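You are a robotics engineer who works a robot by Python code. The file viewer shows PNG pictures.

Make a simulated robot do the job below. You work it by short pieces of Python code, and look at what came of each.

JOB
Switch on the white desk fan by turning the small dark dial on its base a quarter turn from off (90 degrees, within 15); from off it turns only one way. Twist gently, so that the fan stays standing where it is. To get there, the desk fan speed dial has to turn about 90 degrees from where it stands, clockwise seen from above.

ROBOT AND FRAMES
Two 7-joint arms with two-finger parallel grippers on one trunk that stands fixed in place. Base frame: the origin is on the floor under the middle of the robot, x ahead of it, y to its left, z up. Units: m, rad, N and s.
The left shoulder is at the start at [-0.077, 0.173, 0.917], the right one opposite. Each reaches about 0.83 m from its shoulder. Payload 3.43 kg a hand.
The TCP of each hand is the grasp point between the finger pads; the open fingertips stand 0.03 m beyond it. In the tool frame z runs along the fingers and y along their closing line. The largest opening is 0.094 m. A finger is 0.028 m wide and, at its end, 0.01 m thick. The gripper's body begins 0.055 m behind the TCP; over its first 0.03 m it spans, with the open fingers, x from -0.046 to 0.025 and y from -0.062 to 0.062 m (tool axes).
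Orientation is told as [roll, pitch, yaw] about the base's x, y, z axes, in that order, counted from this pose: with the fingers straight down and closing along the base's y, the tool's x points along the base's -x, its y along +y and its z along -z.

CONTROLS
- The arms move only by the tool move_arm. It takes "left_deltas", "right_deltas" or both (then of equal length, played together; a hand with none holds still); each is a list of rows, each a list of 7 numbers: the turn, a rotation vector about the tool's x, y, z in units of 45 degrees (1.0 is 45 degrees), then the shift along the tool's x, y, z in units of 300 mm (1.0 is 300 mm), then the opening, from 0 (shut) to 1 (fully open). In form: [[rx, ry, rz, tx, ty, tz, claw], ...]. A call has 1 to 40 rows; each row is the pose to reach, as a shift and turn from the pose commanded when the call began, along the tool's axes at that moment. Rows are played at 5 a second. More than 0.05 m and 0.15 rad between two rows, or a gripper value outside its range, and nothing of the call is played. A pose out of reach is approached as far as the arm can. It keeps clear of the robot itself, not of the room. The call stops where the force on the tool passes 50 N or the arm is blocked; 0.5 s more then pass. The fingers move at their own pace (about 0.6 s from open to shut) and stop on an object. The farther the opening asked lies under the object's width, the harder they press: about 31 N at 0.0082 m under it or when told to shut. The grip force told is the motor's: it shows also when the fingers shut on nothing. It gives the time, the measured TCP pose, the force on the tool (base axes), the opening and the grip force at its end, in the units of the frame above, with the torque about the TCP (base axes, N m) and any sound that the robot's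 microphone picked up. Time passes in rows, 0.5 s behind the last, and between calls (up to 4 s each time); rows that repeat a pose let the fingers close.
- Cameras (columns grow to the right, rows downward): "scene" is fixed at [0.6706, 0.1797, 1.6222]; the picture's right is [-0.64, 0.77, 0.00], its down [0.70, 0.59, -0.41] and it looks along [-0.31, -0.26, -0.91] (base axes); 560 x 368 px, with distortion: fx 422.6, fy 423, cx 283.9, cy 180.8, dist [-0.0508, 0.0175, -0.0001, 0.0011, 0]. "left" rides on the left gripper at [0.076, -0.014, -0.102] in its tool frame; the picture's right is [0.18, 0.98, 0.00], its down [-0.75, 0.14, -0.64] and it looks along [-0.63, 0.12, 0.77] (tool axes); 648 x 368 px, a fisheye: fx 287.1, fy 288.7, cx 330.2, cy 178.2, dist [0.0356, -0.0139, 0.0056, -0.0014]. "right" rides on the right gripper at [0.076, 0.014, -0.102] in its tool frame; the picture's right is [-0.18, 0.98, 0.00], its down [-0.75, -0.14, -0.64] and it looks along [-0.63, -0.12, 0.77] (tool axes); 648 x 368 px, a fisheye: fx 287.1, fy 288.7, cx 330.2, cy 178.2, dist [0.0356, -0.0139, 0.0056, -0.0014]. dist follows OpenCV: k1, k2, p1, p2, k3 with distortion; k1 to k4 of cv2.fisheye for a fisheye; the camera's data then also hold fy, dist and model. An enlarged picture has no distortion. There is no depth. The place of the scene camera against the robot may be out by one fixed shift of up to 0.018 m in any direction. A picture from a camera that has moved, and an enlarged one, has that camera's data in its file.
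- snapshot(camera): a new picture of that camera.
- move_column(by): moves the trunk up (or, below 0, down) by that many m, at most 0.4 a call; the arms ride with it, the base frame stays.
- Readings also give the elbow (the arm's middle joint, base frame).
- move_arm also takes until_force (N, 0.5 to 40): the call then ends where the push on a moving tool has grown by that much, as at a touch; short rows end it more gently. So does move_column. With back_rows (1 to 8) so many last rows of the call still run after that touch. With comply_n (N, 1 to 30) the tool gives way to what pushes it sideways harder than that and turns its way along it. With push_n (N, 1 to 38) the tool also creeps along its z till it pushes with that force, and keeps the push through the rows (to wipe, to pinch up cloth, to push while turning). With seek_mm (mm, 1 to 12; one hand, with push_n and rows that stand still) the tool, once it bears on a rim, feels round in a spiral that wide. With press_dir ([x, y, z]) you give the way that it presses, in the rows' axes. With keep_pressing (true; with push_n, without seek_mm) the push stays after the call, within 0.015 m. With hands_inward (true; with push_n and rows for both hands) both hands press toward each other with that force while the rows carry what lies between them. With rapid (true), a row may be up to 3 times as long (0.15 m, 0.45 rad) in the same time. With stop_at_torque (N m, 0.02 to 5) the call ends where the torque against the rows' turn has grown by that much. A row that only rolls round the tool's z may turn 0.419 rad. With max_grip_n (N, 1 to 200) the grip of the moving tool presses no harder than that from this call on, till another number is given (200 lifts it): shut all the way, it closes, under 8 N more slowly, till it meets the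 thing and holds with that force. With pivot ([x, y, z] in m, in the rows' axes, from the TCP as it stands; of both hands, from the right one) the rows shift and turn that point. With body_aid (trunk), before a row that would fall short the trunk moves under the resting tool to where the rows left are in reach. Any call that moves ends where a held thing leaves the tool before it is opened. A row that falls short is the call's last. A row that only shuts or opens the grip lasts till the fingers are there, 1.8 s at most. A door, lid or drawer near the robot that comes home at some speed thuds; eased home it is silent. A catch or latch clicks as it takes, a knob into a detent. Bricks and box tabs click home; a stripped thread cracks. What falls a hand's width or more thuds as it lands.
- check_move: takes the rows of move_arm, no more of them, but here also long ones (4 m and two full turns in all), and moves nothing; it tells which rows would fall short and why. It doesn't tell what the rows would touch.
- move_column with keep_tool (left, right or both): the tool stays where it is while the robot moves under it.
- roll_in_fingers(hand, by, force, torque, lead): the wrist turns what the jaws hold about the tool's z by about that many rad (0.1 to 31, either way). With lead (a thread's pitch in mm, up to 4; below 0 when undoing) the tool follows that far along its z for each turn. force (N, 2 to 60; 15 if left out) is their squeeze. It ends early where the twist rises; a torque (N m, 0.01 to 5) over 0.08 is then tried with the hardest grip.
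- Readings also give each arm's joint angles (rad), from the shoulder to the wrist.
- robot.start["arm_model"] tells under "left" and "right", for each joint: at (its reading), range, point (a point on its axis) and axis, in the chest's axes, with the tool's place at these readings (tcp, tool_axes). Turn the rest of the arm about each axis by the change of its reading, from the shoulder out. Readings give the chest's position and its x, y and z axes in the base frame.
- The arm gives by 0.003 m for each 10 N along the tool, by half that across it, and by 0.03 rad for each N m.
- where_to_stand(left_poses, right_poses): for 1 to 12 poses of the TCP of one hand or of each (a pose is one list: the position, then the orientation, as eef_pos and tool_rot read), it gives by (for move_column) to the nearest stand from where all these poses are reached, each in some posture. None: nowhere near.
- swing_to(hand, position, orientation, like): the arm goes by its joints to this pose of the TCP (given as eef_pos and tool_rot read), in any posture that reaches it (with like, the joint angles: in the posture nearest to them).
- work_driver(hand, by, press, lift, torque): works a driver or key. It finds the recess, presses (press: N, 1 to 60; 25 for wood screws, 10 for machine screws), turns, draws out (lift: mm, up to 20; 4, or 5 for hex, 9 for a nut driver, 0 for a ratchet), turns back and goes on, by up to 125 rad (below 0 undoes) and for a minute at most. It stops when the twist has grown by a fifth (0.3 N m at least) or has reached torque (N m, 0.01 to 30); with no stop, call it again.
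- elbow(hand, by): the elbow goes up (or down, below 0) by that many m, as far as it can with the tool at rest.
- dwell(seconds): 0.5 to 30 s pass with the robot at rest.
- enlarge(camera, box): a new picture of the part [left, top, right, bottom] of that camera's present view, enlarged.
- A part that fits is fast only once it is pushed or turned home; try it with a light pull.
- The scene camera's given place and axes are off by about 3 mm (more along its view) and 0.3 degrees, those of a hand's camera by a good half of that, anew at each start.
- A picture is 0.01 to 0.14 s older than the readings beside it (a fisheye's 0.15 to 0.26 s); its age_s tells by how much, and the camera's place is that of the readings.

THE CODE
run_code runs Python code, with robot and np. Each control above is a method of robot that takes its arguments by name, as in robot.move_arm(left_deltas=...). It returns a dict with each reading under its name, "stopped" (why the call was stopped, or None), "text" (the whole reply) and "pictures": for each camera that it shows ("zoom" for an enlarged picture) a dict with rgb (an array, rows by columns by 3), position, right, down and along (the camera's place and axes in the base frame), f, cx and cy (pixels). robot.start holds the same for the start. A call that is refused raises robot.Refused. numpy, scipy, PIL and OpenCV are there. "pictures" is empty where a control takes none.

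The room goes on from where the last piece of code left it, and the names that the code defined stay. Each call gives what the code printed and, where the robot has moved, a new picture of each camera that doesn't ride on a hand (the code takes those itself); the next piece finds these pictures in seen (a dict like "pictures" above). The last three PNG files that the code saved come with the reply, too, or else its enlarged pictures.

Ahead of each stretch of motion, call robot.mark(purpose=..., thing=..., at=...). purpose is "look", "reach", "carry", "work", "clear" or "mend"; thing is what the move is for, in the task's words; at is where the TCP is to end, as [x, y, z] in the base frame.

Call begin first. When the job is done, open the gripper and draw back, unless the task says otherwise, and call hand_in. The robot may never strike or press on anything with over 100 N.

Request:
begin()

```text
The code runs in /workdir/runs/start0.
time_s: 0.0
left_eef_pos: [0.3261, 0.1601, 1.1239]
left_tool_rot: [-0.003, 0.0, 0.003]
left_contact_force: [0.4, 0.1, 0.4]
left_wrist_torque: [0.01, 0.02, 0.01]
left_gripper_width: 0.0939
left_finger_force: 0.0
left_joint angles: [-0.421, 0.202, 0.113, 1.014, -0.442, 1.906, 0.347]
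left_elbow: [0.0666, 0.2373, 1.1988]
right_eef_pos: [0.3395, -0.1308, 1.1324]
right_tool_rot: [0.0, 0.002, 0.001]
right_contact_force: [0.0, -0.3, 0.5]
right_wrist_torque: [0.0, -0.03, 0.01]
right_gripper_width: 0.094
right_finger_force: 0.1
right_joint angles: [-0.572, 0.314, -0.014, 0.846, -0.424, 1.97, 0.356]
right_elbow: [0.0923, -0.2067, 1.1922]
trunk travel left (down, up): [-0.194, 0.142]
chest position: [-0.1069, -0.0002, 0.9231]
chest axes: [[0.9827, 0.0004, -0.1851], [-0.0004, 1.0, 0.0], [0.1851, 0.0001, 0.9827]]
at 0 s; pictures: scene
```

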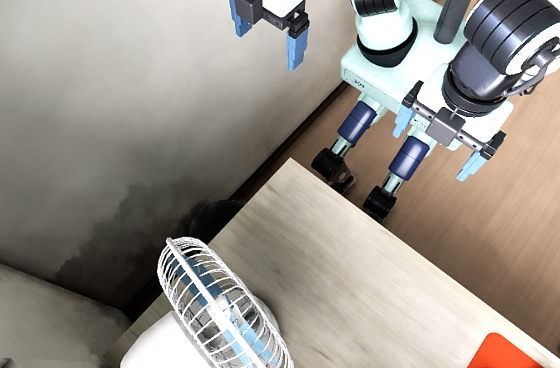

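```python
from PIL import Image
print(robot.start.keys())
print(robot.start['arm_model'])
P={}
for c in ['scene','left','right']:
    r=robot.snapshot(camera=c)
    p=r['pictures'][c]
    P[c]=p
    print(c,{k:v for k,v in p.items() if k!='rgb'})
    Image.fromarray(p['rgb']).resize((p['rgb'].shape[1]*2,p['rgb'].shape[0]*2),Image.LANCZOS).save(f'{c}.png')
```

```text
dict_keys(['stopped', 'text', 'time_s', 'left_eef_pos', 'left_tool_rot', 'left_contact_force', 'left_wrist_torque', 'left_gripper_width', 'left_finger_force', 'left_joint angles', 'left_elbow', 'right_eef_pos', 'right_tool_rot', 'right_contact_force', 'right_wrist_torque', 'right_gripper_width', 'right_finger_force', 'right_joint angles', 'right_elbow', 'trunk travel left (down, up)', 'chest position', 'chest axes', 'pictures', 'arm_model'])
{'left': {'at': [-0.41993, 0.20211, 0.1131, 1.01351, -0.44122, 1.90677, 0.3468], 'range': [[-2.25147, 2.25147], [-1.46608, 2.05949], [-2.56563, 2.56563], [0.03491, 2.56563], [-2.86234, 2.86234], [-2.00713, 2.00713], [-3.00197, 3.00197]], 'point': [[0.03, 0.1192, -0.1485], [0.03, 0.1734, 0.0], [0.0477, 0.1985, 0.0917], [0.119, 0.2379, 0.3052], [0.186, 0.2253, 0.3805], [0.3504, 0.1607, 0.4793], [0.3633, 0.1605, 0.4105]], 'axis': [[0.0, 0.3429, 0.9394], [0.4077, 0.8577, -0.3131], [-0.1832, -0.2591, -0.9483], [0.5061, 0.8021, -0.3169], [-0.8122, 0.3196, -0.4881], [0.3337, 0.9407, 0.0608], [-0.184, 0.0018, 0.9829]], 'slides': [False, False, False, False, False, False, False], 'tcp': [0.3881, 0.1603, 0.2778], 'tool_axes': [[-0.9829, -0.0007, -0.184], [-0.0004, 1.0, -0.0019], [0.184, -0.0018, -0.9829]]}, 'right': {'at': [-0.57264, 0.31364, -0.01449, 0.84666, -0.42481, 1.97013, 0.35587], 'range': [[-2.25147, 2.25147], [-1.46608, 2.05949], [-2.56563, 2.56563], [0.03491, 2.56563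], [-2.86234, 2.86234], [-2.00713, 2.00713], [-3.00197, 3.00197]], 'point': [[0.03, -0.1192, -0.1485], [0.03, -0.1734, 0.0], [0.0551, -0.1898, 0.092], [0.1423, -0.2074, 0.3024], [0.2041, -0.1949, 0.3821], [0.3612, -0.1299, 0.4918], [0.3742, -0.1299, 0.423]], 'axis': [[0.0, 0.3429, -0.9394], [-0.5419, 0.7895, 0.2882], [0.2593, -0.1691, 0.9509], [-0.5303, 0.7979, 0.2865], [0.7764, 0.3213, 0.5421], [-0.3429, 0.9372, -0.0645], [0.1853, 0.0002, -0.9827]], 'slides': [False, False, False, False, False, False, False], 'tcp': [0.3992, -0.1299, 0.2903], 'tool_axes': [[-0.9827, -0.0004, -0.1853], [-0.0004, 1.0, 0.0001], [0.1853, 0.0002, -0.9827]]}}
scene {'position': array([0.6706, 0.1797, 1.6222]), 'right': array([-0.6415,  0.7671,  0.    ]), 'down': array([ 0.6999,  0.5853, -0.4094]), 'along': array([-0.3141, -0.2627, -0.9123]), 'f': 422.6, 'cx': 283.9, 'cy': 180.8, 'fy': 423.0, 'dist': array([-0.0508,  0.0175, -0.0001,  0.0011,  0.    ]), 'model': 'radial', 'age_s': 0.025}
left {'position': array([0.251 , 0.1463, 1.2258]), 'right': array([-0.1858,  0.9826, -0.0011]), 'down': array([0.7536, 0.1432, 0.6415]), 'along': array([ 0.6305,  0.1183, -0.7672]), 'f': 287.1, 'cx': 330.2, 'cy': 178.2, 'fy': 288.7, 'dist': array([ 0.0356, -0.0139,  0.0056, -0.0014]), 'model': 'fisheye', 'age_s': 0.177}
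right {'position': array([ 0.2622, -0.1145,  1.2363]), 'right': array([ 1.824e-01,  9.833e-01, -5.000e-04]), 'down': array([ 0.754 , -0.1396,  0.6419]), 'along': array([ 0.6311, -0.1174, -0.7668]), 'f': 287.1, 'cx': 330.2, 'cy': 178.2, 'fy': 288.7, 'dist': array([ 0.0356, -0.0139,  0.0056, -0.0014]), 'model': 'fisheye', 'age_s': 0.233}
at 0 s; pictures: scene.png, left.png, right.png
```

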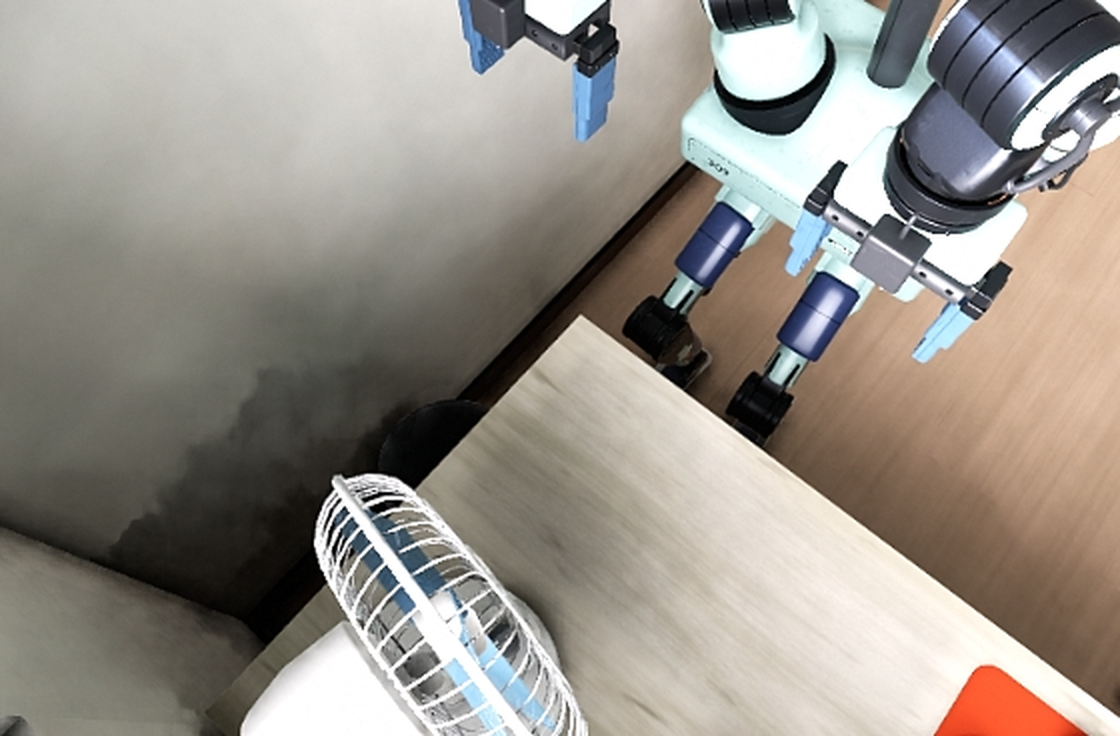

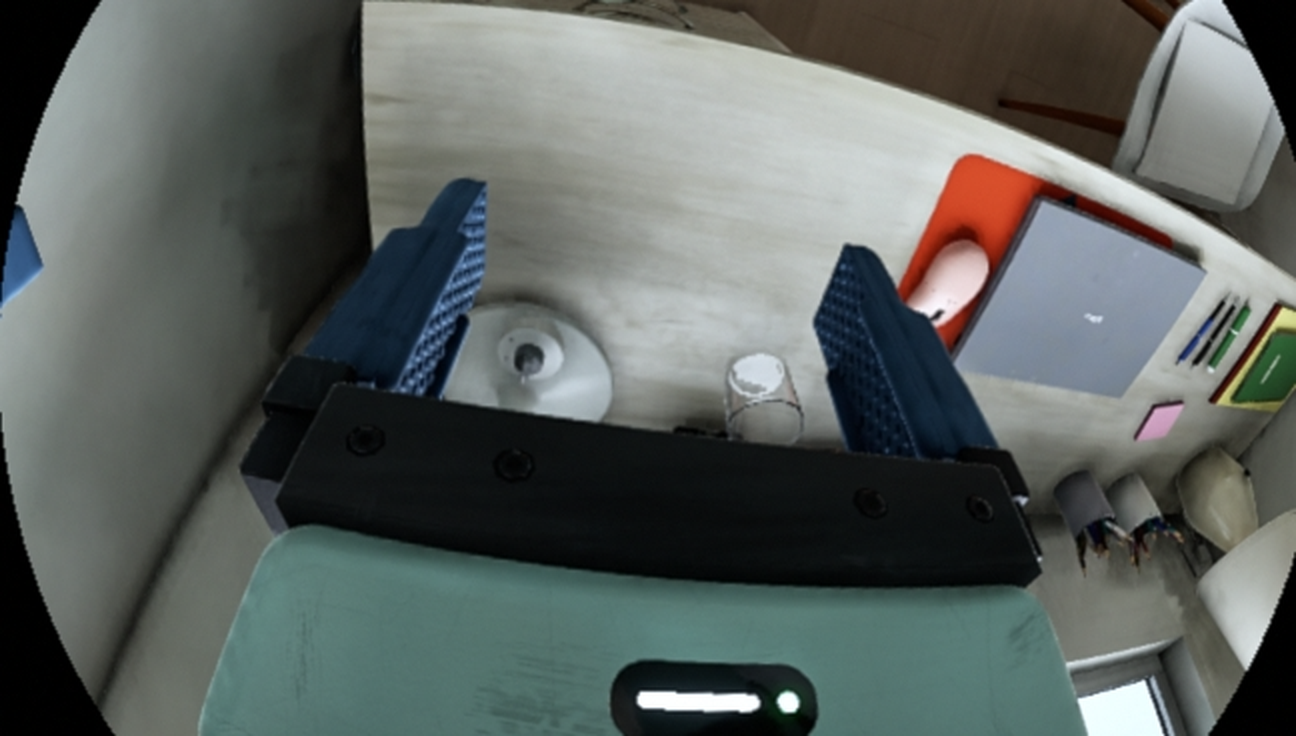

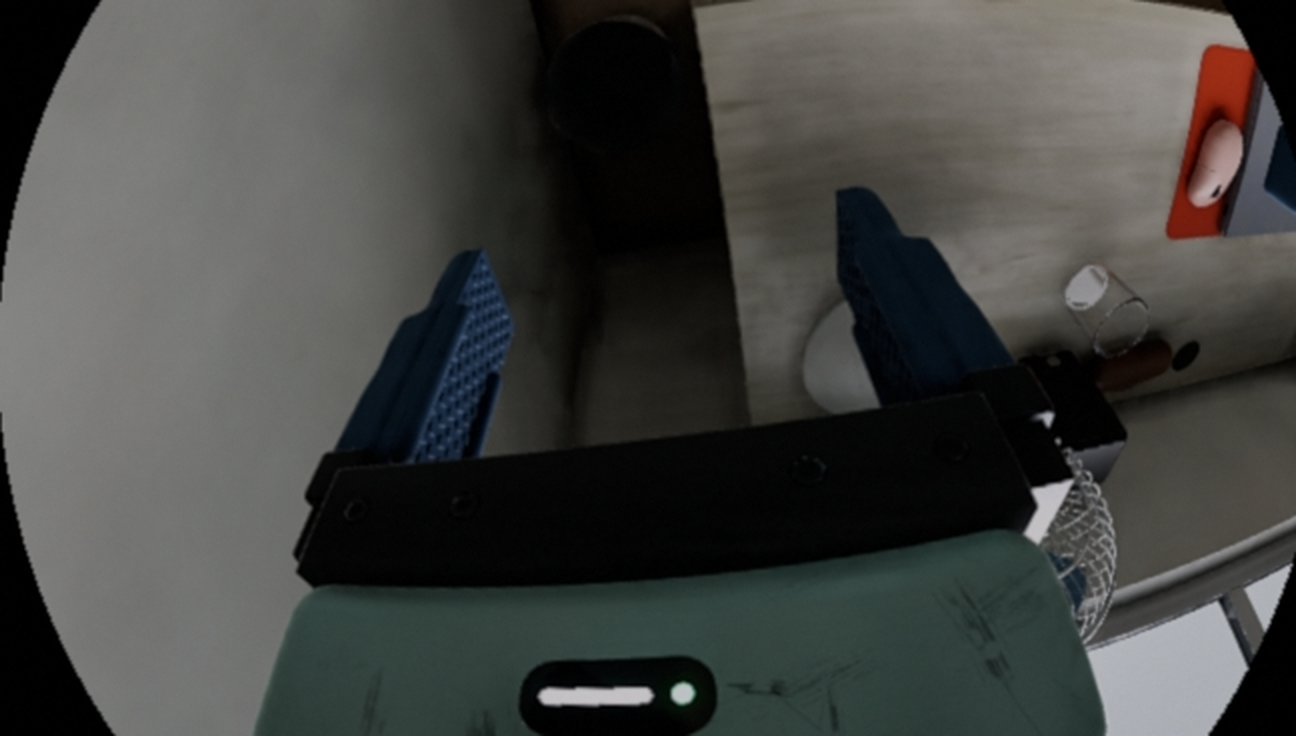

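```python
Z={}
r=robot.enlarge(camera='left',box=[215,135,325,225]); Z['l']=r['pictures']['zoom']
r=robot.enlarge(camera='scene',box=[130,220,330,368]); Z['s']=r['pictures']['zoom']
r=robot.enlarge(camera='right',box=[380,120,600,340]); Z['r']=r['pictures']['zoom']
for k,p in Z.items():
    print(k,p['rgb'].shape,{a:v for a,v in p.items() if a!='rgb'})
    Image.fromarray(p['rgb']).save(f'z{k}.png')
```

```text
l (648, 648, 3) {'position': array([0.251 , 0.1463, 1.2258]), 'right': array([-0.1858,  0.9826, -0.0011]), 'down': array([0.7536, 0.1432, 0.6415]), 'along': array([ 0.6305,  0.1183, -0.7672]), 'f': 1592.1, 'cx': 677.0, 'cy': 313.2, 'age_s': 0.177}
s (369, 560, 3) {'position': array([0.6706, 0.1797, 1.6222]), 'right': array([-0.6415,  0.7671,  0.    ]), 'down': array([ 0.6999,  0.5853, -0.4094]), 'along': array([-0.3141, -0.2627, -0.9123]), 'f': 1033.7, 'cx': 414.6, 'cy': -96.0, 'age_s': 0.025}
r (648, 648, 3) {'position': array([ 0.2622, -0.1145,  1.2363]), 'right': array([ 1.824e-01,  9.833e-01, -5.000e-04]), 'down': array([ 0.754 , -0.1396,  0.6419]), 'along': array([ 0.6311, -0.1174, -0.7668]), 'f': 472.9, 'cx': -83.9, 'cy': 173.4, 'age_s': 0.233}
at 0 s; pictures: zl.png, zs.png, zr.png
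```

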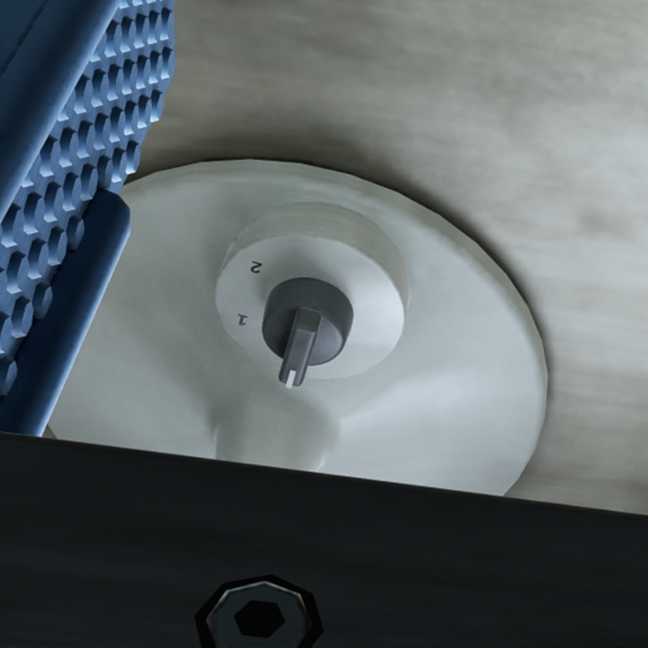

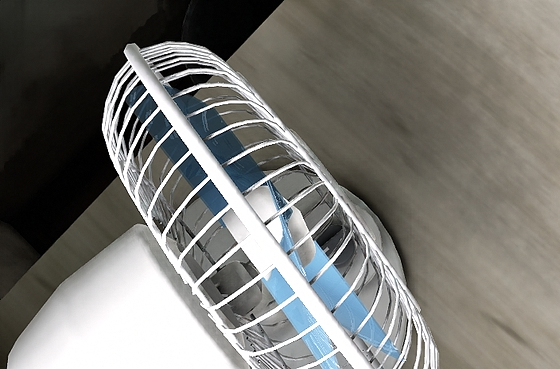

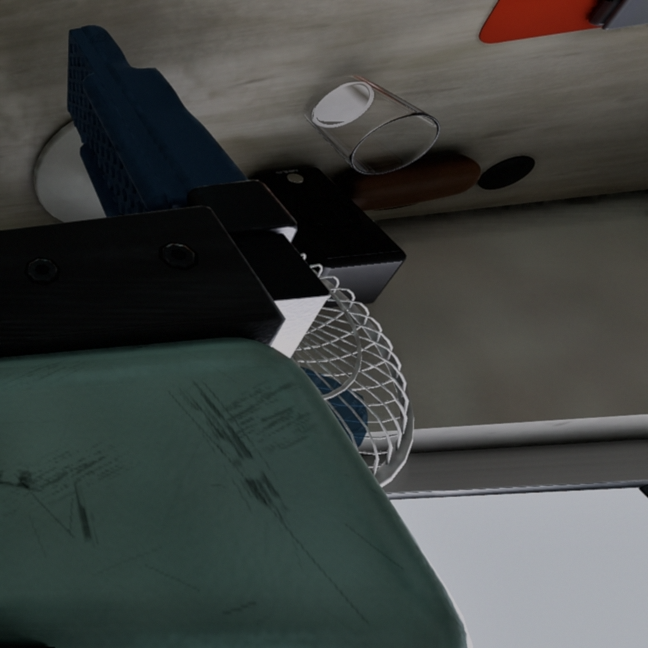

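```python
import cv2
def ray(p,u,v):
    fx=p['f']; fy=p.get('fy',fx)
    K=np.array([[fx,0,p['cx']],[0,fy,p['cy']],[0,0,1.]])
    pt=np.array([[[u,v]]],float)
    m=p.get('model')
    if m=='fisheye': x,y=cv2.fisheye.undistortPoints(pt,K,np.array(p['dist']))[0,0]
    elif m=='radial': x,y=cv2.undistortPoints(pt,K,np.array(p['dist']))[0,0]
    else: x,y=(u-p['cx'])/fx,(v-p['cy'])/fy
    d=x*np.array(p['right'])+y*np.array(p['down'])+np.array(p['along'])
    return np.array(p['position']),d/np.linalg.norm(d)
def proj(p,X):
    X=np.atleast_2d(X)-np.array(p['position'])
    c=np.stack([X@p['right'],X@p['down'],X@p['along']],1)
    fx=p['f']; fy=p.get('fy',fx)
    K=np.array([[fx,0,p['cx']],[0,fy,p['cy']],[0,0,1.]])
    m=p.get('model')
    if m=='fisheye': return cv2.fisheye.projectPoints(c[None],np.zeros(3),np.zeros(3),K,np.array(p['dist']))[0][0]
    d=np.array(p['dist']) if m=='radial' else np.zeros(5)
    return cv2.projectPoints(c,np.zeros(3),np.zeros(3),K,d)[0][:,0]
def tri(rs):
    A=np.zeros((3,3));b=np.zeros(3)
    for o,d in rs:
        M=np.eye(3)-np.outer(d,d);A+=M;b+=M@o
    X=np.linalg.solve(A,b)
    return X,[round(float(np.linalg.norm(np.cross(X-o,d))),4) for o,d in rs]
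def onz(r,z):
    o,d=r; return o+d*(z-o[2])/d[2]
np.set_printoptions(precision=4,suppress=True)
print('corner',tri([ray(P['scene'],290.5,157.5),ray(P['left'],181.5,1),ray(P['right'],347,3)]))
print('mat corner',tri([ray(P['scene'],492,333),ray(P['left'],482,78),ray(P['right'],604,23)]))
print('glass bottom',tri([ray(P['left'],378.5,187),ray(P['right'],543,143)]))
for z in [.7,.75,.8,.85]:
    print(z,onz(ray(Z['l'],307,320),z))
```

```text
corner (array([ 0.3146, -0.0967,  0.7455]), [0.0025, 0.0031, 0.0009])
mat corner (array([0.3554, 0.4574, 0.7419]), [0.001, 0.0011, 0.0017])
glass bottom (array([0.6488, 0.3313, 0.7482]), [0.0003, 0.0003])
0.7 [0.7167 0.071  0.7   ]
0.75 [0.6724 0.0782 0.75  ]
0.8 [0.6282 0.0853 0.8   ]
0.85 [0.5839 0.0925 0.85  ]
at 0 s; pictures: none, as the robot has not moved
```

```python
def circ(pts):
    pts=np.array(pts)[:,:2]
    A=np.c_[2*pts,np.ones(len(pts))]; s=np.linalg.lstsq(A,(pts**2).sum(1),rcond=None)[0]
    r=np.sqrt(s[2]+s[0]**2+s[1]**2); return s[:2],r,np.linalg.norm(pts-s[:2],axis=1)-r
pl=[(130,182),(200,162),(250,159),(300,163),(350,175),(400,193),(440,217),(480,250),(512,285),(535,325),(547,370)]
pr=[(70,122),(50,140),(37,165),(34,185)]
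for z in [.745,.75,.755]:
    print(z,circ([onz(ray(Z['l'],*q),z) for q in pl]+[onz(ray(Z['r'],*q),z) for q in pr]))
r=robot.enlarge(camera='left',box=[240,155,290,205]); Z['l2']=r['pictures']['zoom']
r=robot.enlarge(camera='scene',box=[190,270,310,368]); Z['s2']=r['pictures']['zoom']
r=robot.enlarge(camera='right',box=[480,210,590,330]); Z['r2']=r['pictures']['zoom']
for k in ['l2','s2','r2']:
    p=Z[k]
    print(k,p['rgb'].shape,{a:v for a,v in p.items() if a!='rgb'})
    im=Image.fromarray(p['rgb'])
    if k=='s2': im=im.resize((im.width*2,im.height*2),Image.LANCZOS)
    im.save(f'z{k}.png')
```

```text
0.745 (array([0.7063, 0.0716]), np.float64(0.10431119899808008), array([-0.0002,  0.0002,  0.0002,  0.0004,  0.0001,  0.0005, -0.0002,
       -0.0008, -0.0003, -0.    ,  0.0004,  0.0002, -0.0001, -0.0013,
        0.001 ]))
0.75 (array([0.7032, 0.0713]), np.float64(0.10489878749279141), array([-0.0012, -0.0003, -0.    ,  0.0003,  0.0002,  0.0008,  0.0001,
       -0.0005, -0.0002, -0.0001,  0.    ,  0.0006,  0.0004, -0.001 ,
        0.0008]))
0.755 (array([0.7001, 0.0711]), np.float64(0.10550182844290856), array([-0.0021, -0.0007, -0.0002,  0.0003,  0.0003,  0.001 ,  0.0003,
       -0.0003, -0.0001, -0.0001, -0.0003,  0.0011,  0.0009, -0.0007,
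        0.0007]))
l2 (648, 648, 3) {'position': array([0.251 , 0.1463, 1.2258]), 'right': array([-0.1858,  0.9826, -0.0011]), 'down': array([0.7536, 0.1432, 0.6415]), 'along': array([ 0.6305,  0.1183, -0.7672]), 'f': 2417.3, 'cx': 886.5, 'cy': 308.2, 'age_s': 0.177}
s2 (369, 560, 3) {'position': array([0.6706, 0.1797, 1.6222]), 'right': array([-0.6415,  0.7671,  0.    ]), 'down': array([ 0.6999,  0.5853, -0.4094]), 'along': array([-0.3141, -0.2627, -0.9123]), 'f': 1560.0, 'cx': 407.1, 'cy': -329.9, 'age_s': 0.025}
r2 (648, 648, 3) {'position': array([ 0.2622, -0.1145,  1.2363]), 'right': array([ 0.1824,  0.9833, -0.0005]), 'down': array([ 0.754 , -0.1396,  0.6419]), 'along': array([ 0.6311, -0.1174, -0.7668]), 'f': 776.9, 'cx': -444.1, 'cy': -40.3, 'age_s': 0.233}
at 0 s; pictures: zl2.png, zs2.png, zr2.png
```

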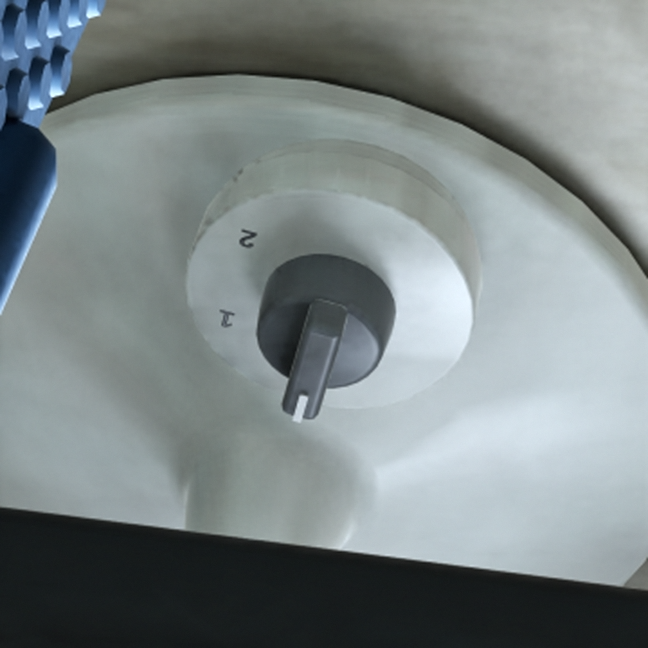

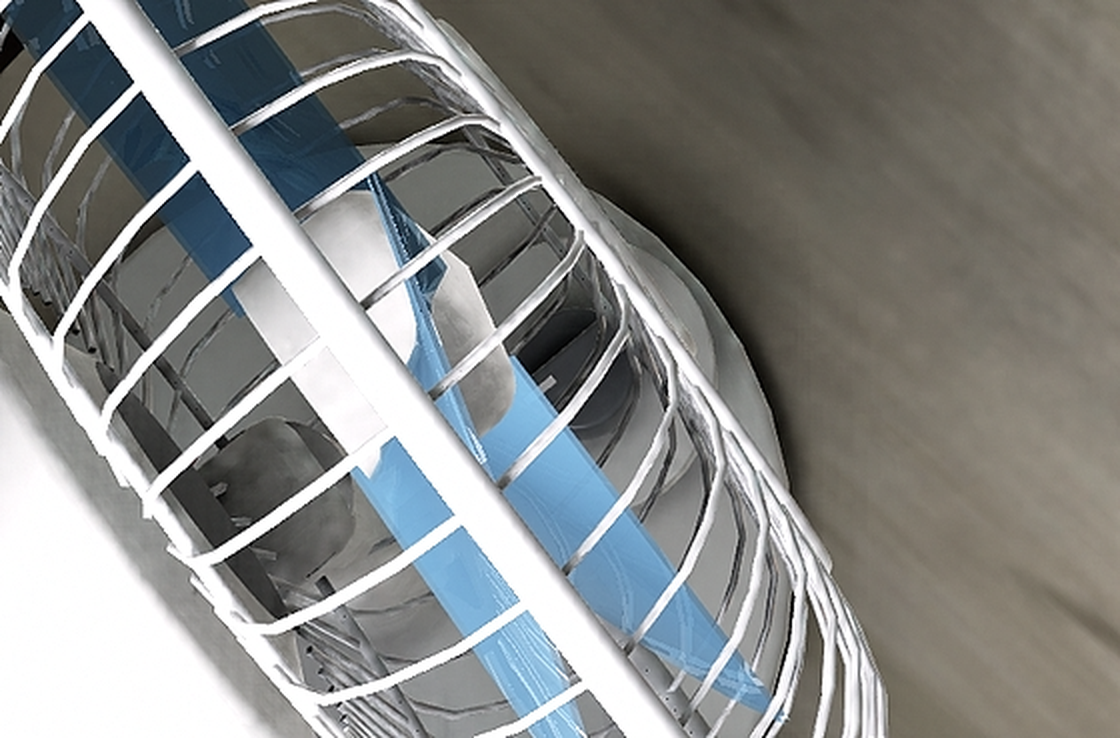

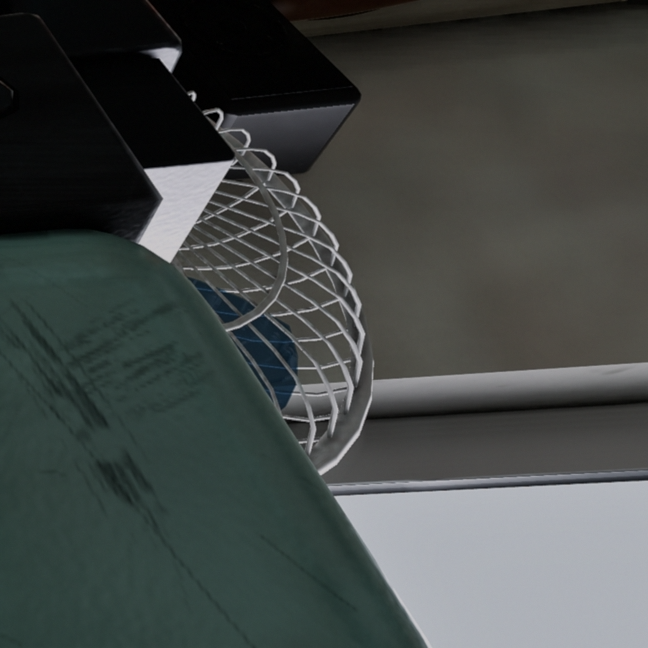

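```python
M,e=tri([ray(Z['l2'],300,408),ray(Z['s2'],546/2,383/2)]);print(M,e)
print('inner end mark',tri([ray(Z['l2'],303,396),ray(Z['s2'],554/2,378/2)]))
zt=M[2]
for n,q in dict(a=(307,334),b=(343,339),c=(284,410),d=(318,417),m0=(303,396),m1=(297,421)).items():
    print(n,onz(ray(Z['l2'],*q),zt))
top=[(260,340),(268,362),(284,377),(330,388),(355,383),(374,366),(381,347),(372,325)]
bot=[(268,277),(285,261),(310,254),(340,256),(368,268),(388,288),(395,308)]
boss=[(188,280),(200,240),(230,209),(270,193),(320,190),(370,200),(420,228),(455,265),(472,310),(465,350),(440,384),(400,403),(350,408)]
for z in np.arange(.77,.84,.01):
    print(round(z,3),[ (circ([onz(ray(Z['l2'],*q),z) for q in s])[:2]) for s in (top,bot,boss)])
```

```text
[0.6512 0.079  0.8067] [0.0027, 0.0027]
inner end mark (array([0.649 , 0.0794, 0.8049]), [0.0025, 0.0025])
a [0.6276 0.0825 0.8067]
b [0.6276 0.0906 0.8067]
c [0.6523 0.078  0.8067]
d [0.6531 0.0859 0.8067]
m0 [0.647  0.0822 0.8067]
m1 [0.6553 0.0811 0.8067]
0.77 [(array([0.6631, 0.08  ]), np.float64(0.015010507963794613)), (array([0.6501, 0.0818]), np.float64(0.016147954595389674)), (array([0.6497, 0.0821]), np.float64(0.0348614399663975))]
0.78 [(array([0.6541, 0.0815]), np.float64(0.014681185717980515)), (array([0.6413, 0.0833]), np.float64(0.01579367739935914)), (array([0.641 , 0.0836]), np.float64(0.03409659924751966))]
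0.79 [(array([0.6451, 0.0829]), np.float64(0.014351863472188049)), (array([0.6326, 0.0847]), np.float64(0.015439400203337457)), (array([0.6322, 0.085 ]), np.float64(0.033331758528641585))]
0.8 [(array([0.636 , 0.0844]), np.float64(0.014022541226401083)), (array([0.6238, 0.0861]), np.float64(0.01508512300727888)), (array([0.6235, 0.0864]), np.float64(0.03256691780976416))]
0.81 [(array([0.627 , 0.0858]), np.float64(0.013693218980582737)), (array([0.6151, 0.0875]), np.float64(0.01473084581123191)), (array([0.6147, 0.0878]), np.float64(0.03180207709088147))]
0.82 [(array([0.6179, 0.0873]), np.float64(0.013363896734748342)), (array([0.6063, 0.0889]), np.float64(0.014376568615192918)), (array([0.606 , 0.0892]), np.float64(0.03103723637201401))]
0.83 [(array([0.6089, 0.0888]), np.float64(0.013034574488950217)), (array([0.5975, 0.0903]), np.float64(0.014022291419139275)), (array([0.5972, 0.0906]), np.float64(0.03027239565313303))]
at 0 s; pictures: none, as the robot has not moved
```

```python
for k,s in [('s',2),('r2',2),('r',2)]:
    im=Image.fromarray(Z[k]['rgb']); im=im.resize((im.width*s,im.height*s),Image.LANCZOS)
    a=np.array(im).copy()
    if k!='s': a=(255*(a/255.)**0.7).astype(np.uint8)
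    for x in range(0,a.shape[1],100):
        for y in range(0,a.shape[0],100):
            cv2.drawMarker(a,(x,y),(255,0,0),cv2.MARKER_CROSS,6,1)
    Image.fromarray(a).save(f'g{k}.png')
```

```text
at 0 s; pictures: gs.png, gr2.png, gr.png
```

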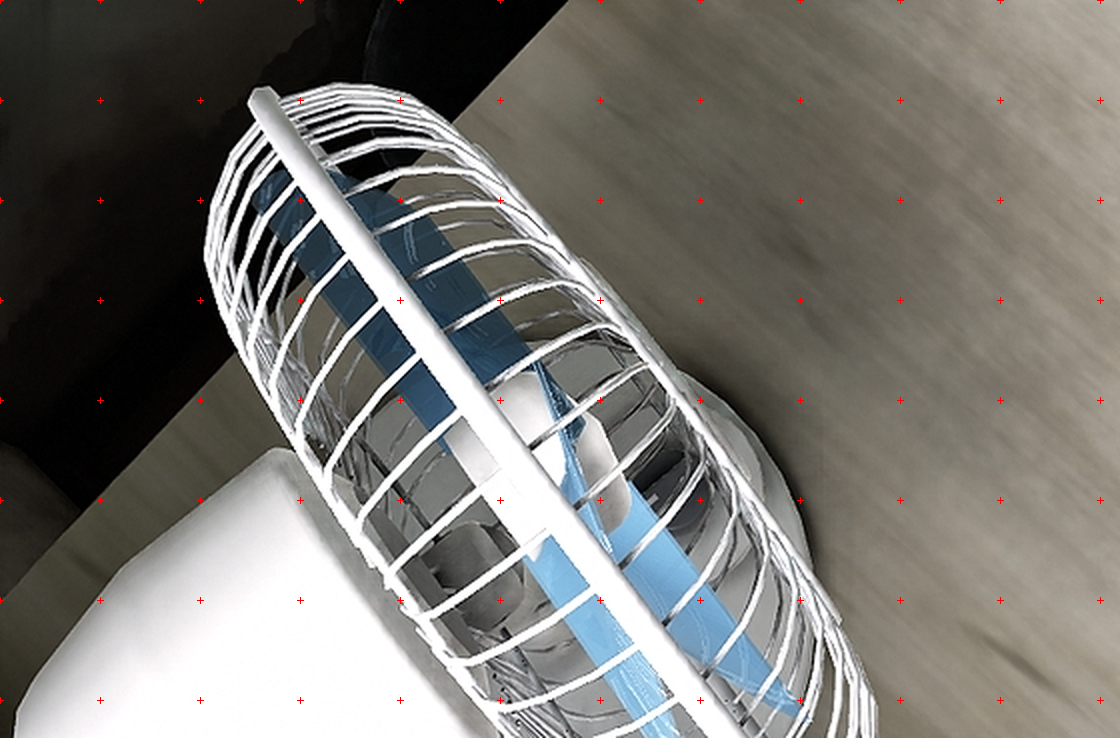

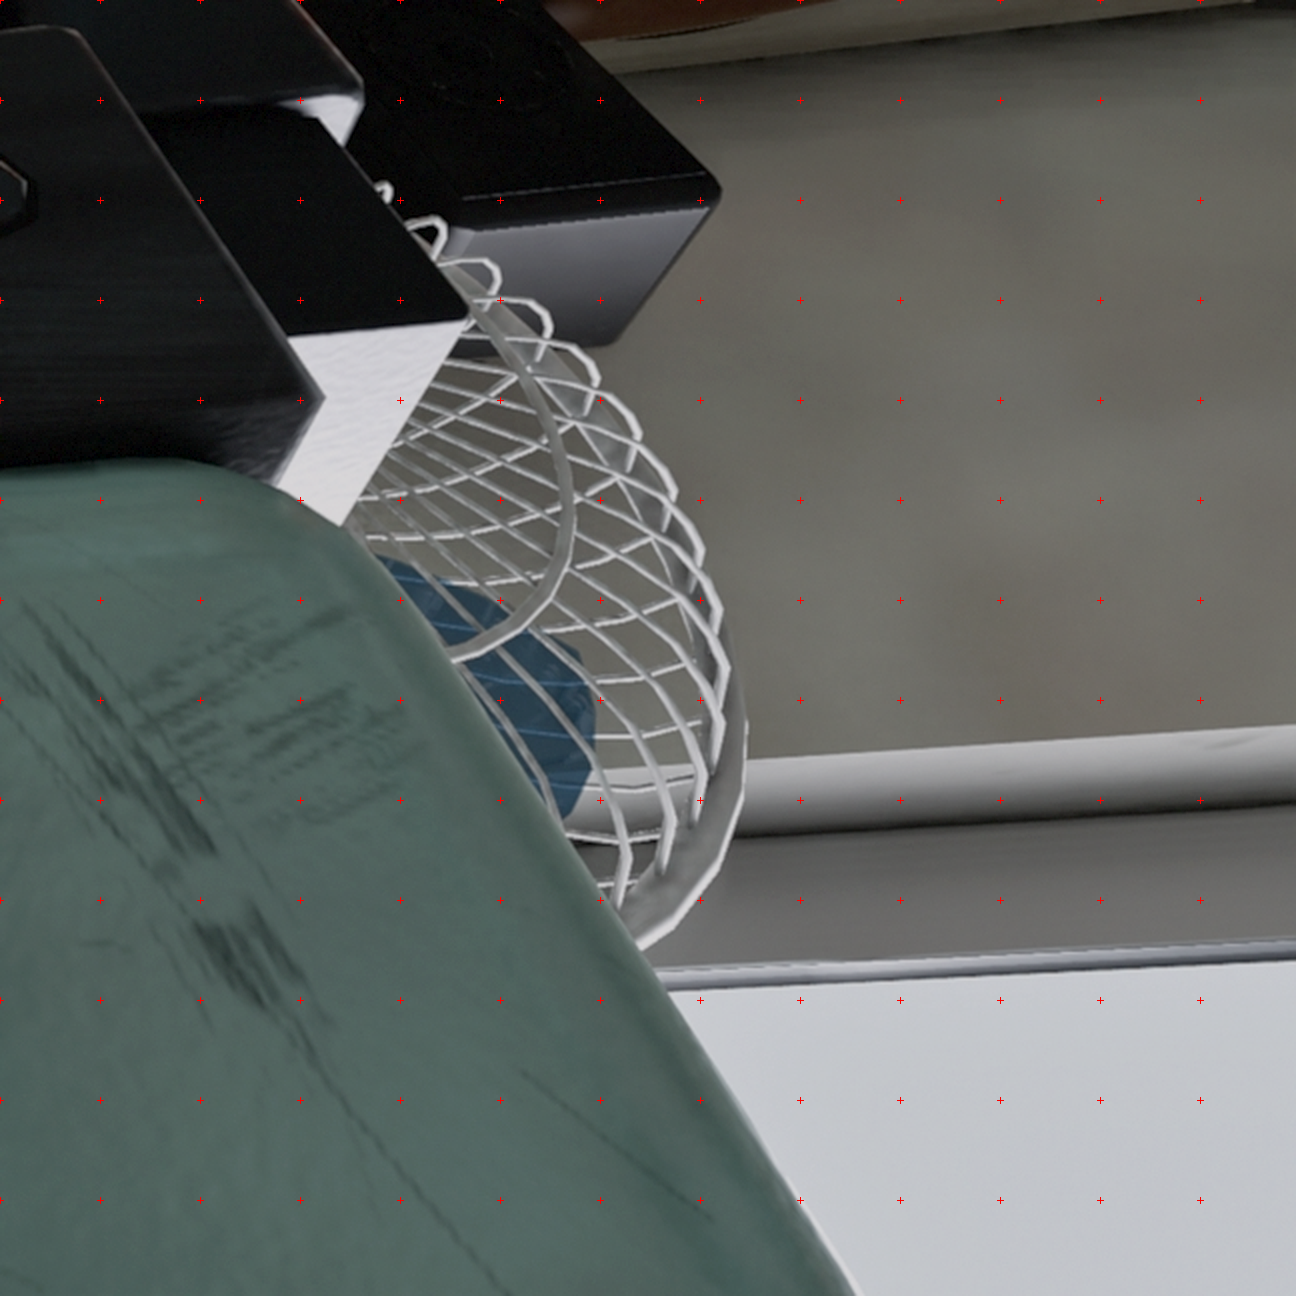

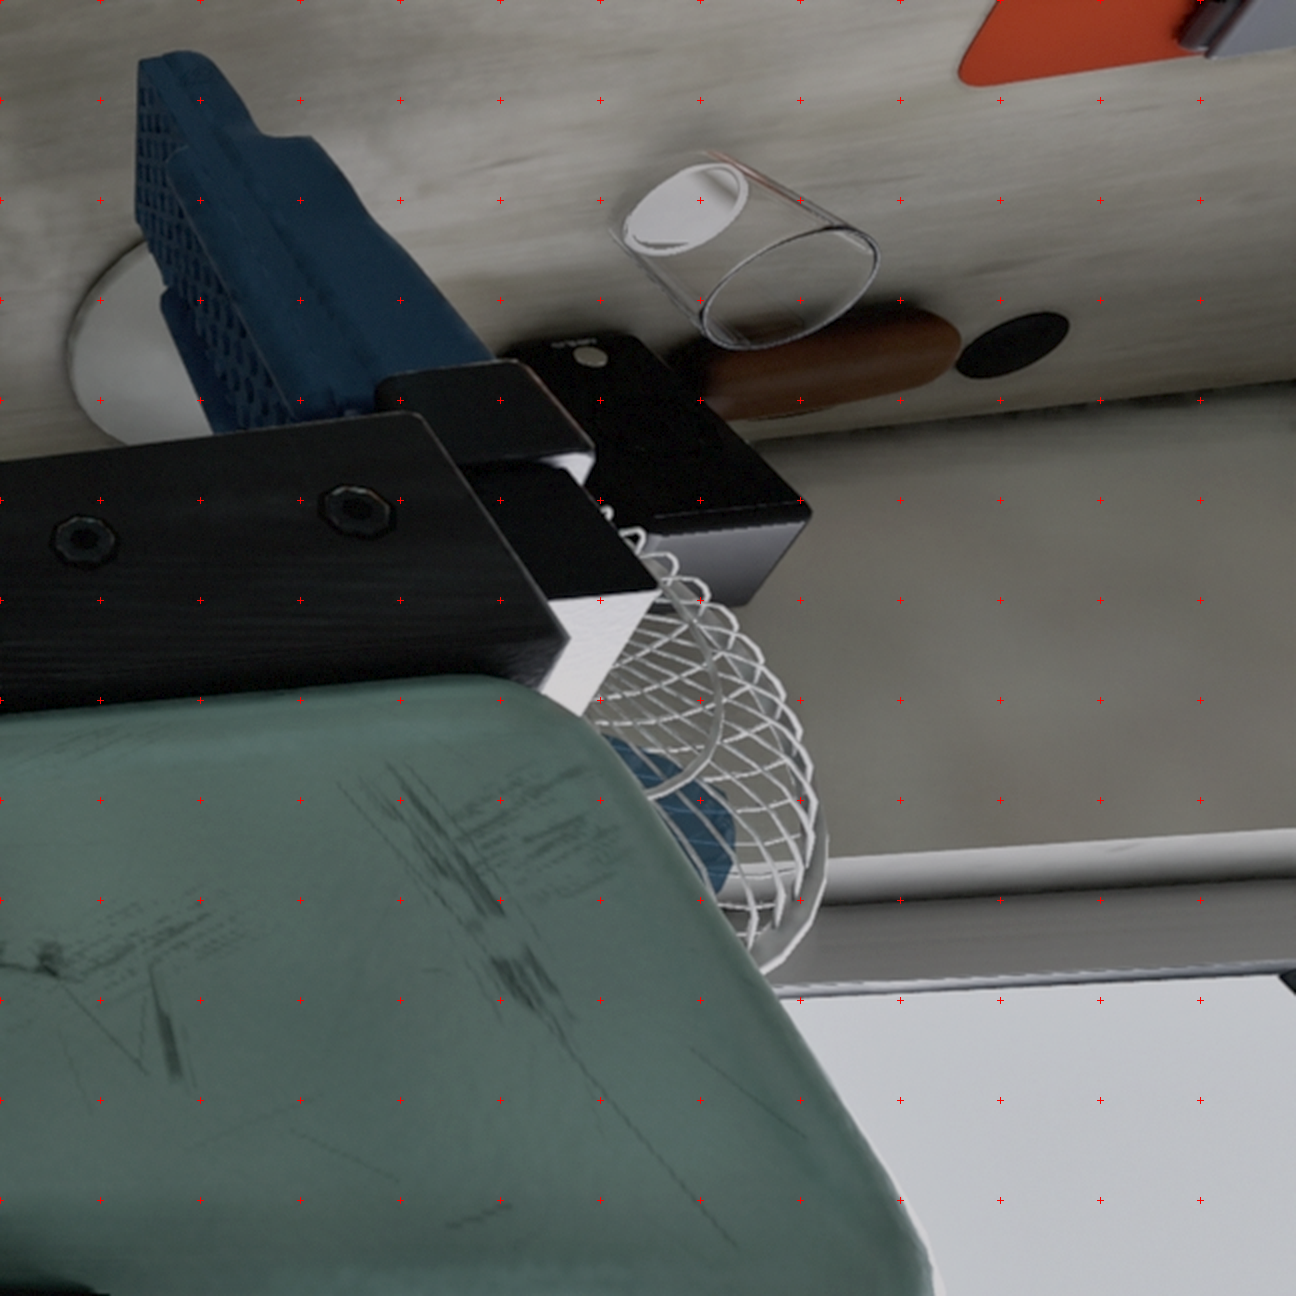

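```python
from scipy.optimize import least_squares
from scipy.spatial.transform import Rotation as Ro
rs=[ray(Z['s'],u/2,v/2) for u,v in [(262,95),(310,178),(400,300),(480,405),(560,512),(640,620),(715,725)]]
rr=[ray(Z['r2'],u/2,v/2) for u,v in [(640,940),(712,865),(742,780),(742,700),(720,615),(680,520),(620,440),(545,360),(470,290)]]
def cage(p):
    c=p[:3];a=p[3];n=np.array([np.cos(a),np.sin(a),0]);return c,n,p[4]
def res(p):
    c,n,R=cage(p);t=np.linspace(0,2*np.pi,3000);s=np.array([-n[1],n[0],0])
    X=c+R*(np.cos(t)[:,None]*s+np.sin(t)[:,None]*np.array([0,0,1.]))
    out=[np.linalg.norm(np.cross(X-o,d),axis=1).min() for o,d in rs]
    for o,d in rr:
        q=o+d*((c-o)@n)/(d@n); out.append(np.linalg.norm(q-c)-R)
    out.append((c[:2]-np.array([.705,.0715]))@s[:2])
    uv=proj(Z['s'],X)*2; out.append((uv[:,1].min()-90)/4000)
    return out
f=least_squares(res,[.68,.075,1.05,-.18,.14]);print(f.x,np.array(res(f.x)))
c,n,R=cage(f.x)
for uv in [(590,265),(680,370),(480,150),(400,92),(835,610)]:
    q=onz(ray(Z['s'],uv[0]/2,uv[1]/2),c[2]);print(uv,q,(q-c)@n)
print('glass top',tri([ray(P['left'],382,211),ray(Z['r'],395,144)]))
```

```text
[ 0.6786  0.0752  0.9935 -0.2057  0.1455] [ 0.0042  0.0013  0.0025  0.0019  0.001   0.0003  0.0013 -0.0027 -0.0011
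  0.0003  0.001   0.0013  0.0025  0.0007 -0.0015 -0.0022 -0.0018  0.0018]
(590, 265) [0.6172 0.0405 0.9935] -0.05298956352357751
(680, 370) [0.623  0.0821 0.9935] -0.055843558009210155
(480, 150) [ 0.6129 -0.0098  0.9935] -0.04694208889512775
(400, 92) [ 0.6156 -0.042   0.9935] -0.037742626178501534
(835, 610) [0.6445 0.16   0.9935] -0.05065273300636041
glass top (array([0.6412, 0.325 , 0.8341]), [0.003, 0.003])
at 0 s; pictures: none, as the robot has not moved
```

```python
r=robot.enlarge(camera='scene',box=[375,50,535,190]); Z['g']=r['pictures']['zoom']
r=robot.enlarge(camera='scene',box=[215,0,325,75]); Z['g2']=r['pictures']['zoom']
R0=np.diag([-1.,1,-1])
def Rt(rpy): return Ro.from_euler('xyz',rpy).as_matrix()@R0
def drawbox(a,p,s,pos,R,lo,hi,col):
    import itertools
    C=np.array(list(itertools.product(*zip(lo,hi))))
    for i in range(8):
        for j in range(i):
            if (C[i]!=C[j]).sum()==1:
                L=np.linspace(C[i],C[j],12); uv=proj(p,pos+L@R.T)*s
                cv2.polylines(a,[uv.astype(np.int32)],False,col,1)
S=robot.start
for k,h in [('g','left'),('g2','right')]:
    im=Image.fromarray(Z[k]['rgb']); a=np.array(im.resize((im.width*2,im.height*2),Image.LANCZOS)).copy()
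    pos=np.array(S[h+'_eef_pos']);Rm=Rt(S[h+'_tool_rot'])
    drawbox(a,Z[k],2,pos,Rm,(-.046,-.062,-.085),(.025,.062,-.055),(255,0,0))
    for sg in(1,-1): drawbox(a,Z[k],2,pos,Rm,(-.014,sg*.047,0),(.014,sg*.057,.03),(0,255,0))
    Image.fromarray(a).save(f'g{k}.png')
im=Image.fromarray(P['left']['rgb']); a=np.array(im.resize((im.width*2,im.height*2),Image.LANCZOS)).copy()
pos=np.array(S['left_eef_pos']);Rm=Rt(S['left_tool_rot'])
a=(255*(a/255.)**0.6).astype(np.uint8)
drawbox(a,P['left'],2,pos,Rm,(-.046,-.062,-.085),(.025,.062,-.055),(255,0,0))
for sg in(1,-1): drawbox(a,P['left'],2,pos,Rm,(-.014,sg*.047,0),(.014,sg*.057,.03),(0,255,0))
Image.fromarray(a).save('gl.png')
```

```text
at 0 s; pictures: gg.png, gg2.png, gl.png
```

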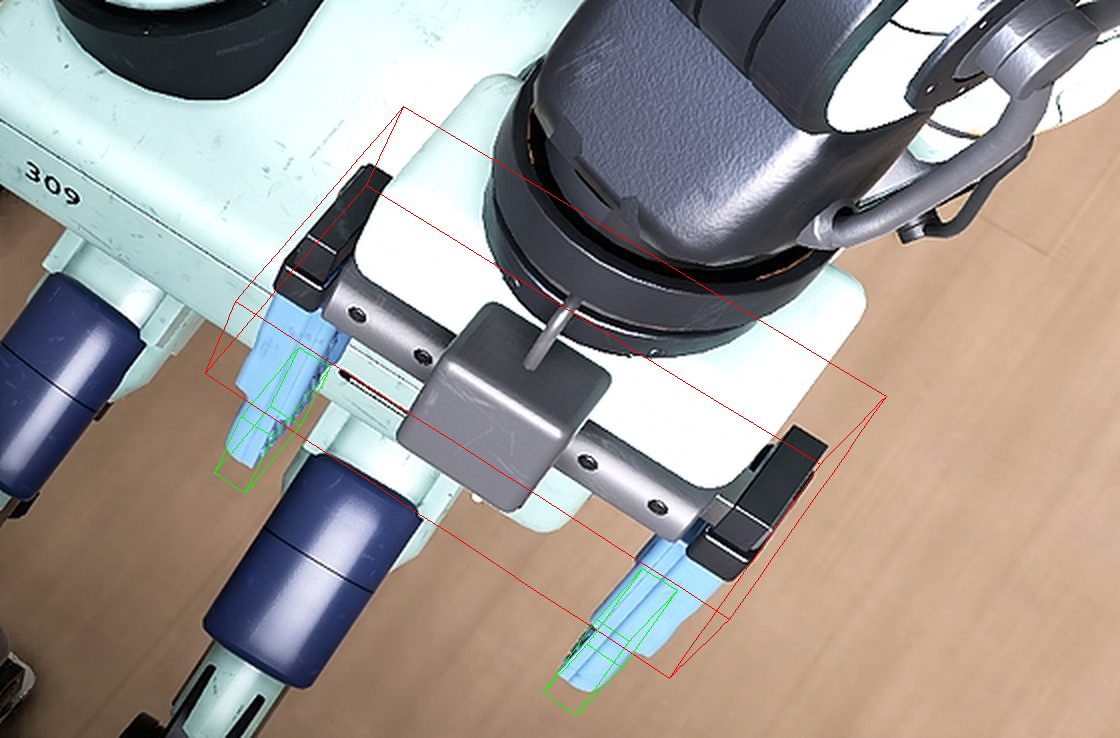

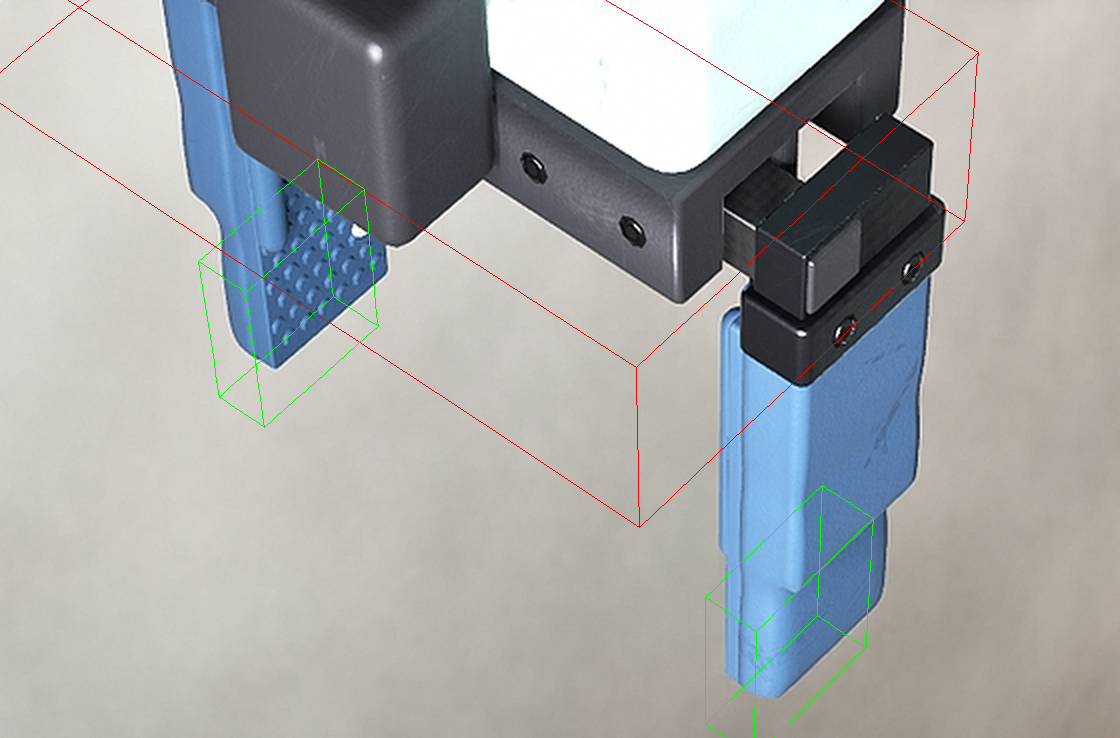

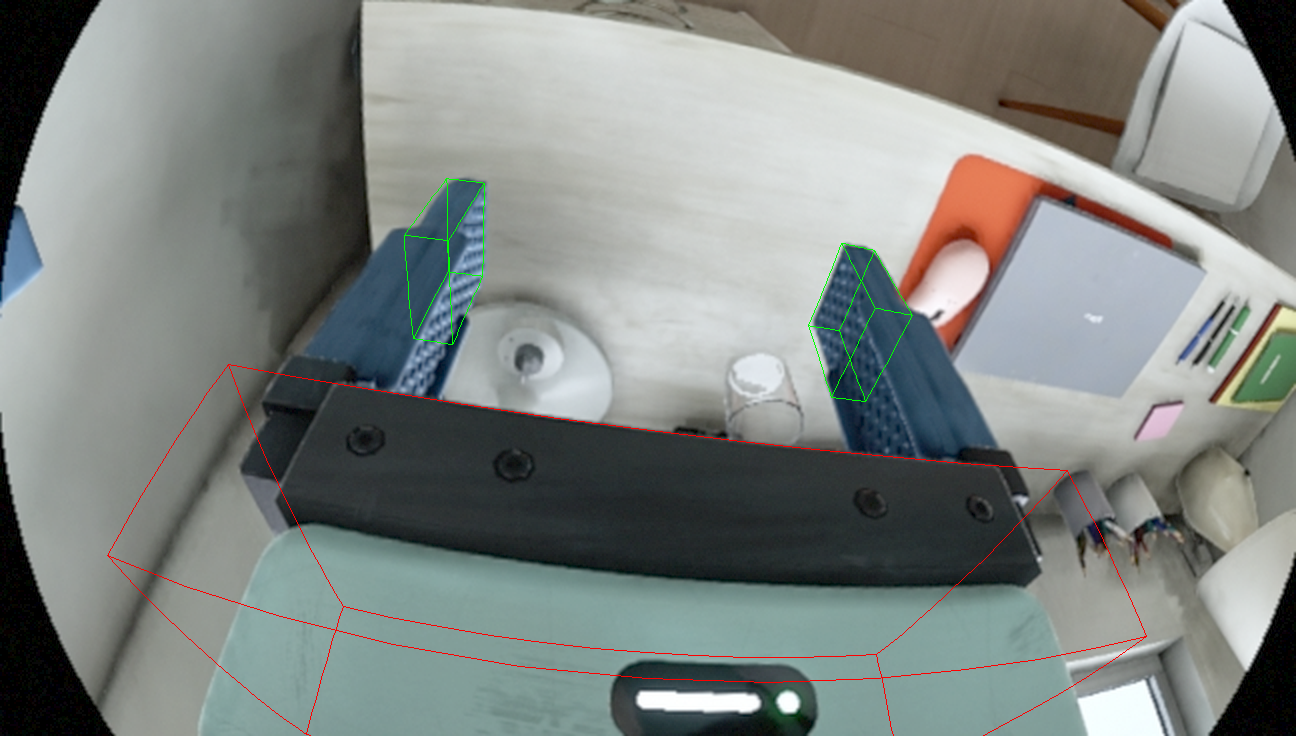

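```python
obs=[('g2','right',(-.014,-.047,.03),(275,369)),('g2','right',(.014,-.047,.03),(388,272)),('g2','right',(-.014,.047,.03),(727,675)),
     ('g','left',(-.014,-.047,.03),(252,468)),('g','left',(-.014,.047,.03),(559,676))]
def sh(p,d): q=dict(p);q['position']=np.array(p['position'])+d;return q
def r2(d):
    o=[]
    for k,h,t,uv in obs:
        X=np.array(S[h+'_eef_pos'])+Rt(S[h+'_tool_rot'])@np.array(t)
        oo,dd=ray(sh(Z[k],d),uv[0]/2,uv[1]/2); o+=list(np.cross(X-oo,dd))
    for a,b,c_ in [((290.5,157.5),(181.5,1),(347,3)),((492,333),(482,78),(604,23))]:
        rs_=[ray(sh(P['scene'],d),*a),ray(P['left'],*b),ray(P['right'],*c_)]
        X,_=tri(rs_)
        for oo,dd in rs_: o+=list(.3*np.cross(X-oo,dd))
    rs_=[ray(Z['l2'],300,408),ray(sh(Z['s2'],d),546/2,383/2)]
    X,_=tri(rs_)
    for oo,dd in rs_: o+=list(.7*np.cross(X-oo,dd))
    return o
f2=least_squares(r2,[0,0,0.]);dS=f2.x;print(dS,np.abs(f2.fun).max())
print(tri([ray(Z['l2'],300,408),ray(sh(Z['s2'],dS),546/2,383/2)]))
print('corner',tri([ray(sh(P['scene'],dS),290.5,157.5),ray(P['left'],181.5,1),ray(P['right'],347,3)]))
rs=[ray(sh(Z['s'],dS),u/2,v/2) for u,v in [(262,95),(310,178),(400,300),(480,405),(560,512),(640,620),(715,725)]]
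f=least_squares(res,[.68,.075,1.0,-.18,.14]);print(f.x,np.array(res(f.x)))
c,n,R=cage(f.x)
for uv in [(590,265),(680,370),(480,150),(400,92),(350,84),(835,610)]:
    q=onz(ray(sh(Z['s'],dS),uv[0]/2,uv[1]/2),c[2]);print(uv,q,(q-c)@n,np.cross(q-c,n)[2])
```

```text
[ 0.004   0.001  -0.0076] 0.001540377455234776
(array([0.6553, 0.0793, 0.8023]), [0.0016, 0.0016])
corner (array([ 0.3163, -0.0976,  0.7374]), [0.0011, 0.001, 0.002])
[ 0.6823  0.0746  0.9902 -0.204   0.1492] [ 0.0037  0.0013  0.0024  0.0018  0.0009  0.0003  0.0012 -0.0031 -0.0012
  0.0004  0.0013  0.0015  0.0028  0.0008 -0.0016 -0.0025 -0.0016  0.0022]
(590, 265) [0.6216 0.0424 0.9902] -0.05290348751538948 0.04381759489163192
(680, 370) [0.6273 0.0837 0.9902] -0.055667674558547986 0.0022011013857534435
(480, 150) [ 0.6173 -0.0076  0.9902] -0.04698148302682973 0.09361167441096316
(400, 92) [ 0.62   -0.0395  0.9902] -0.03789690368544868 0.12436367028203757
(350, 84) [ 0.6282 -0.0533  0.9902] -0.02708962595911329 0.13622311847593457
(835, 610) [0.6488 0.1611 0.9902] -0.05037698373574741 -0.07797188734905533
at 0 s; pictures: none, as the robot has not moved
```

```python
import itertools
from matplotlib.path import Path as MP
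```

```text
Traceback (most recent call last):
  File "code10", line 3, in <module>
    from matplotlib.path import Path as MP
ModuleNotFoundError: No module named 'matplotlib'
at 0 s; pictures: none, as the robot has not moved
```

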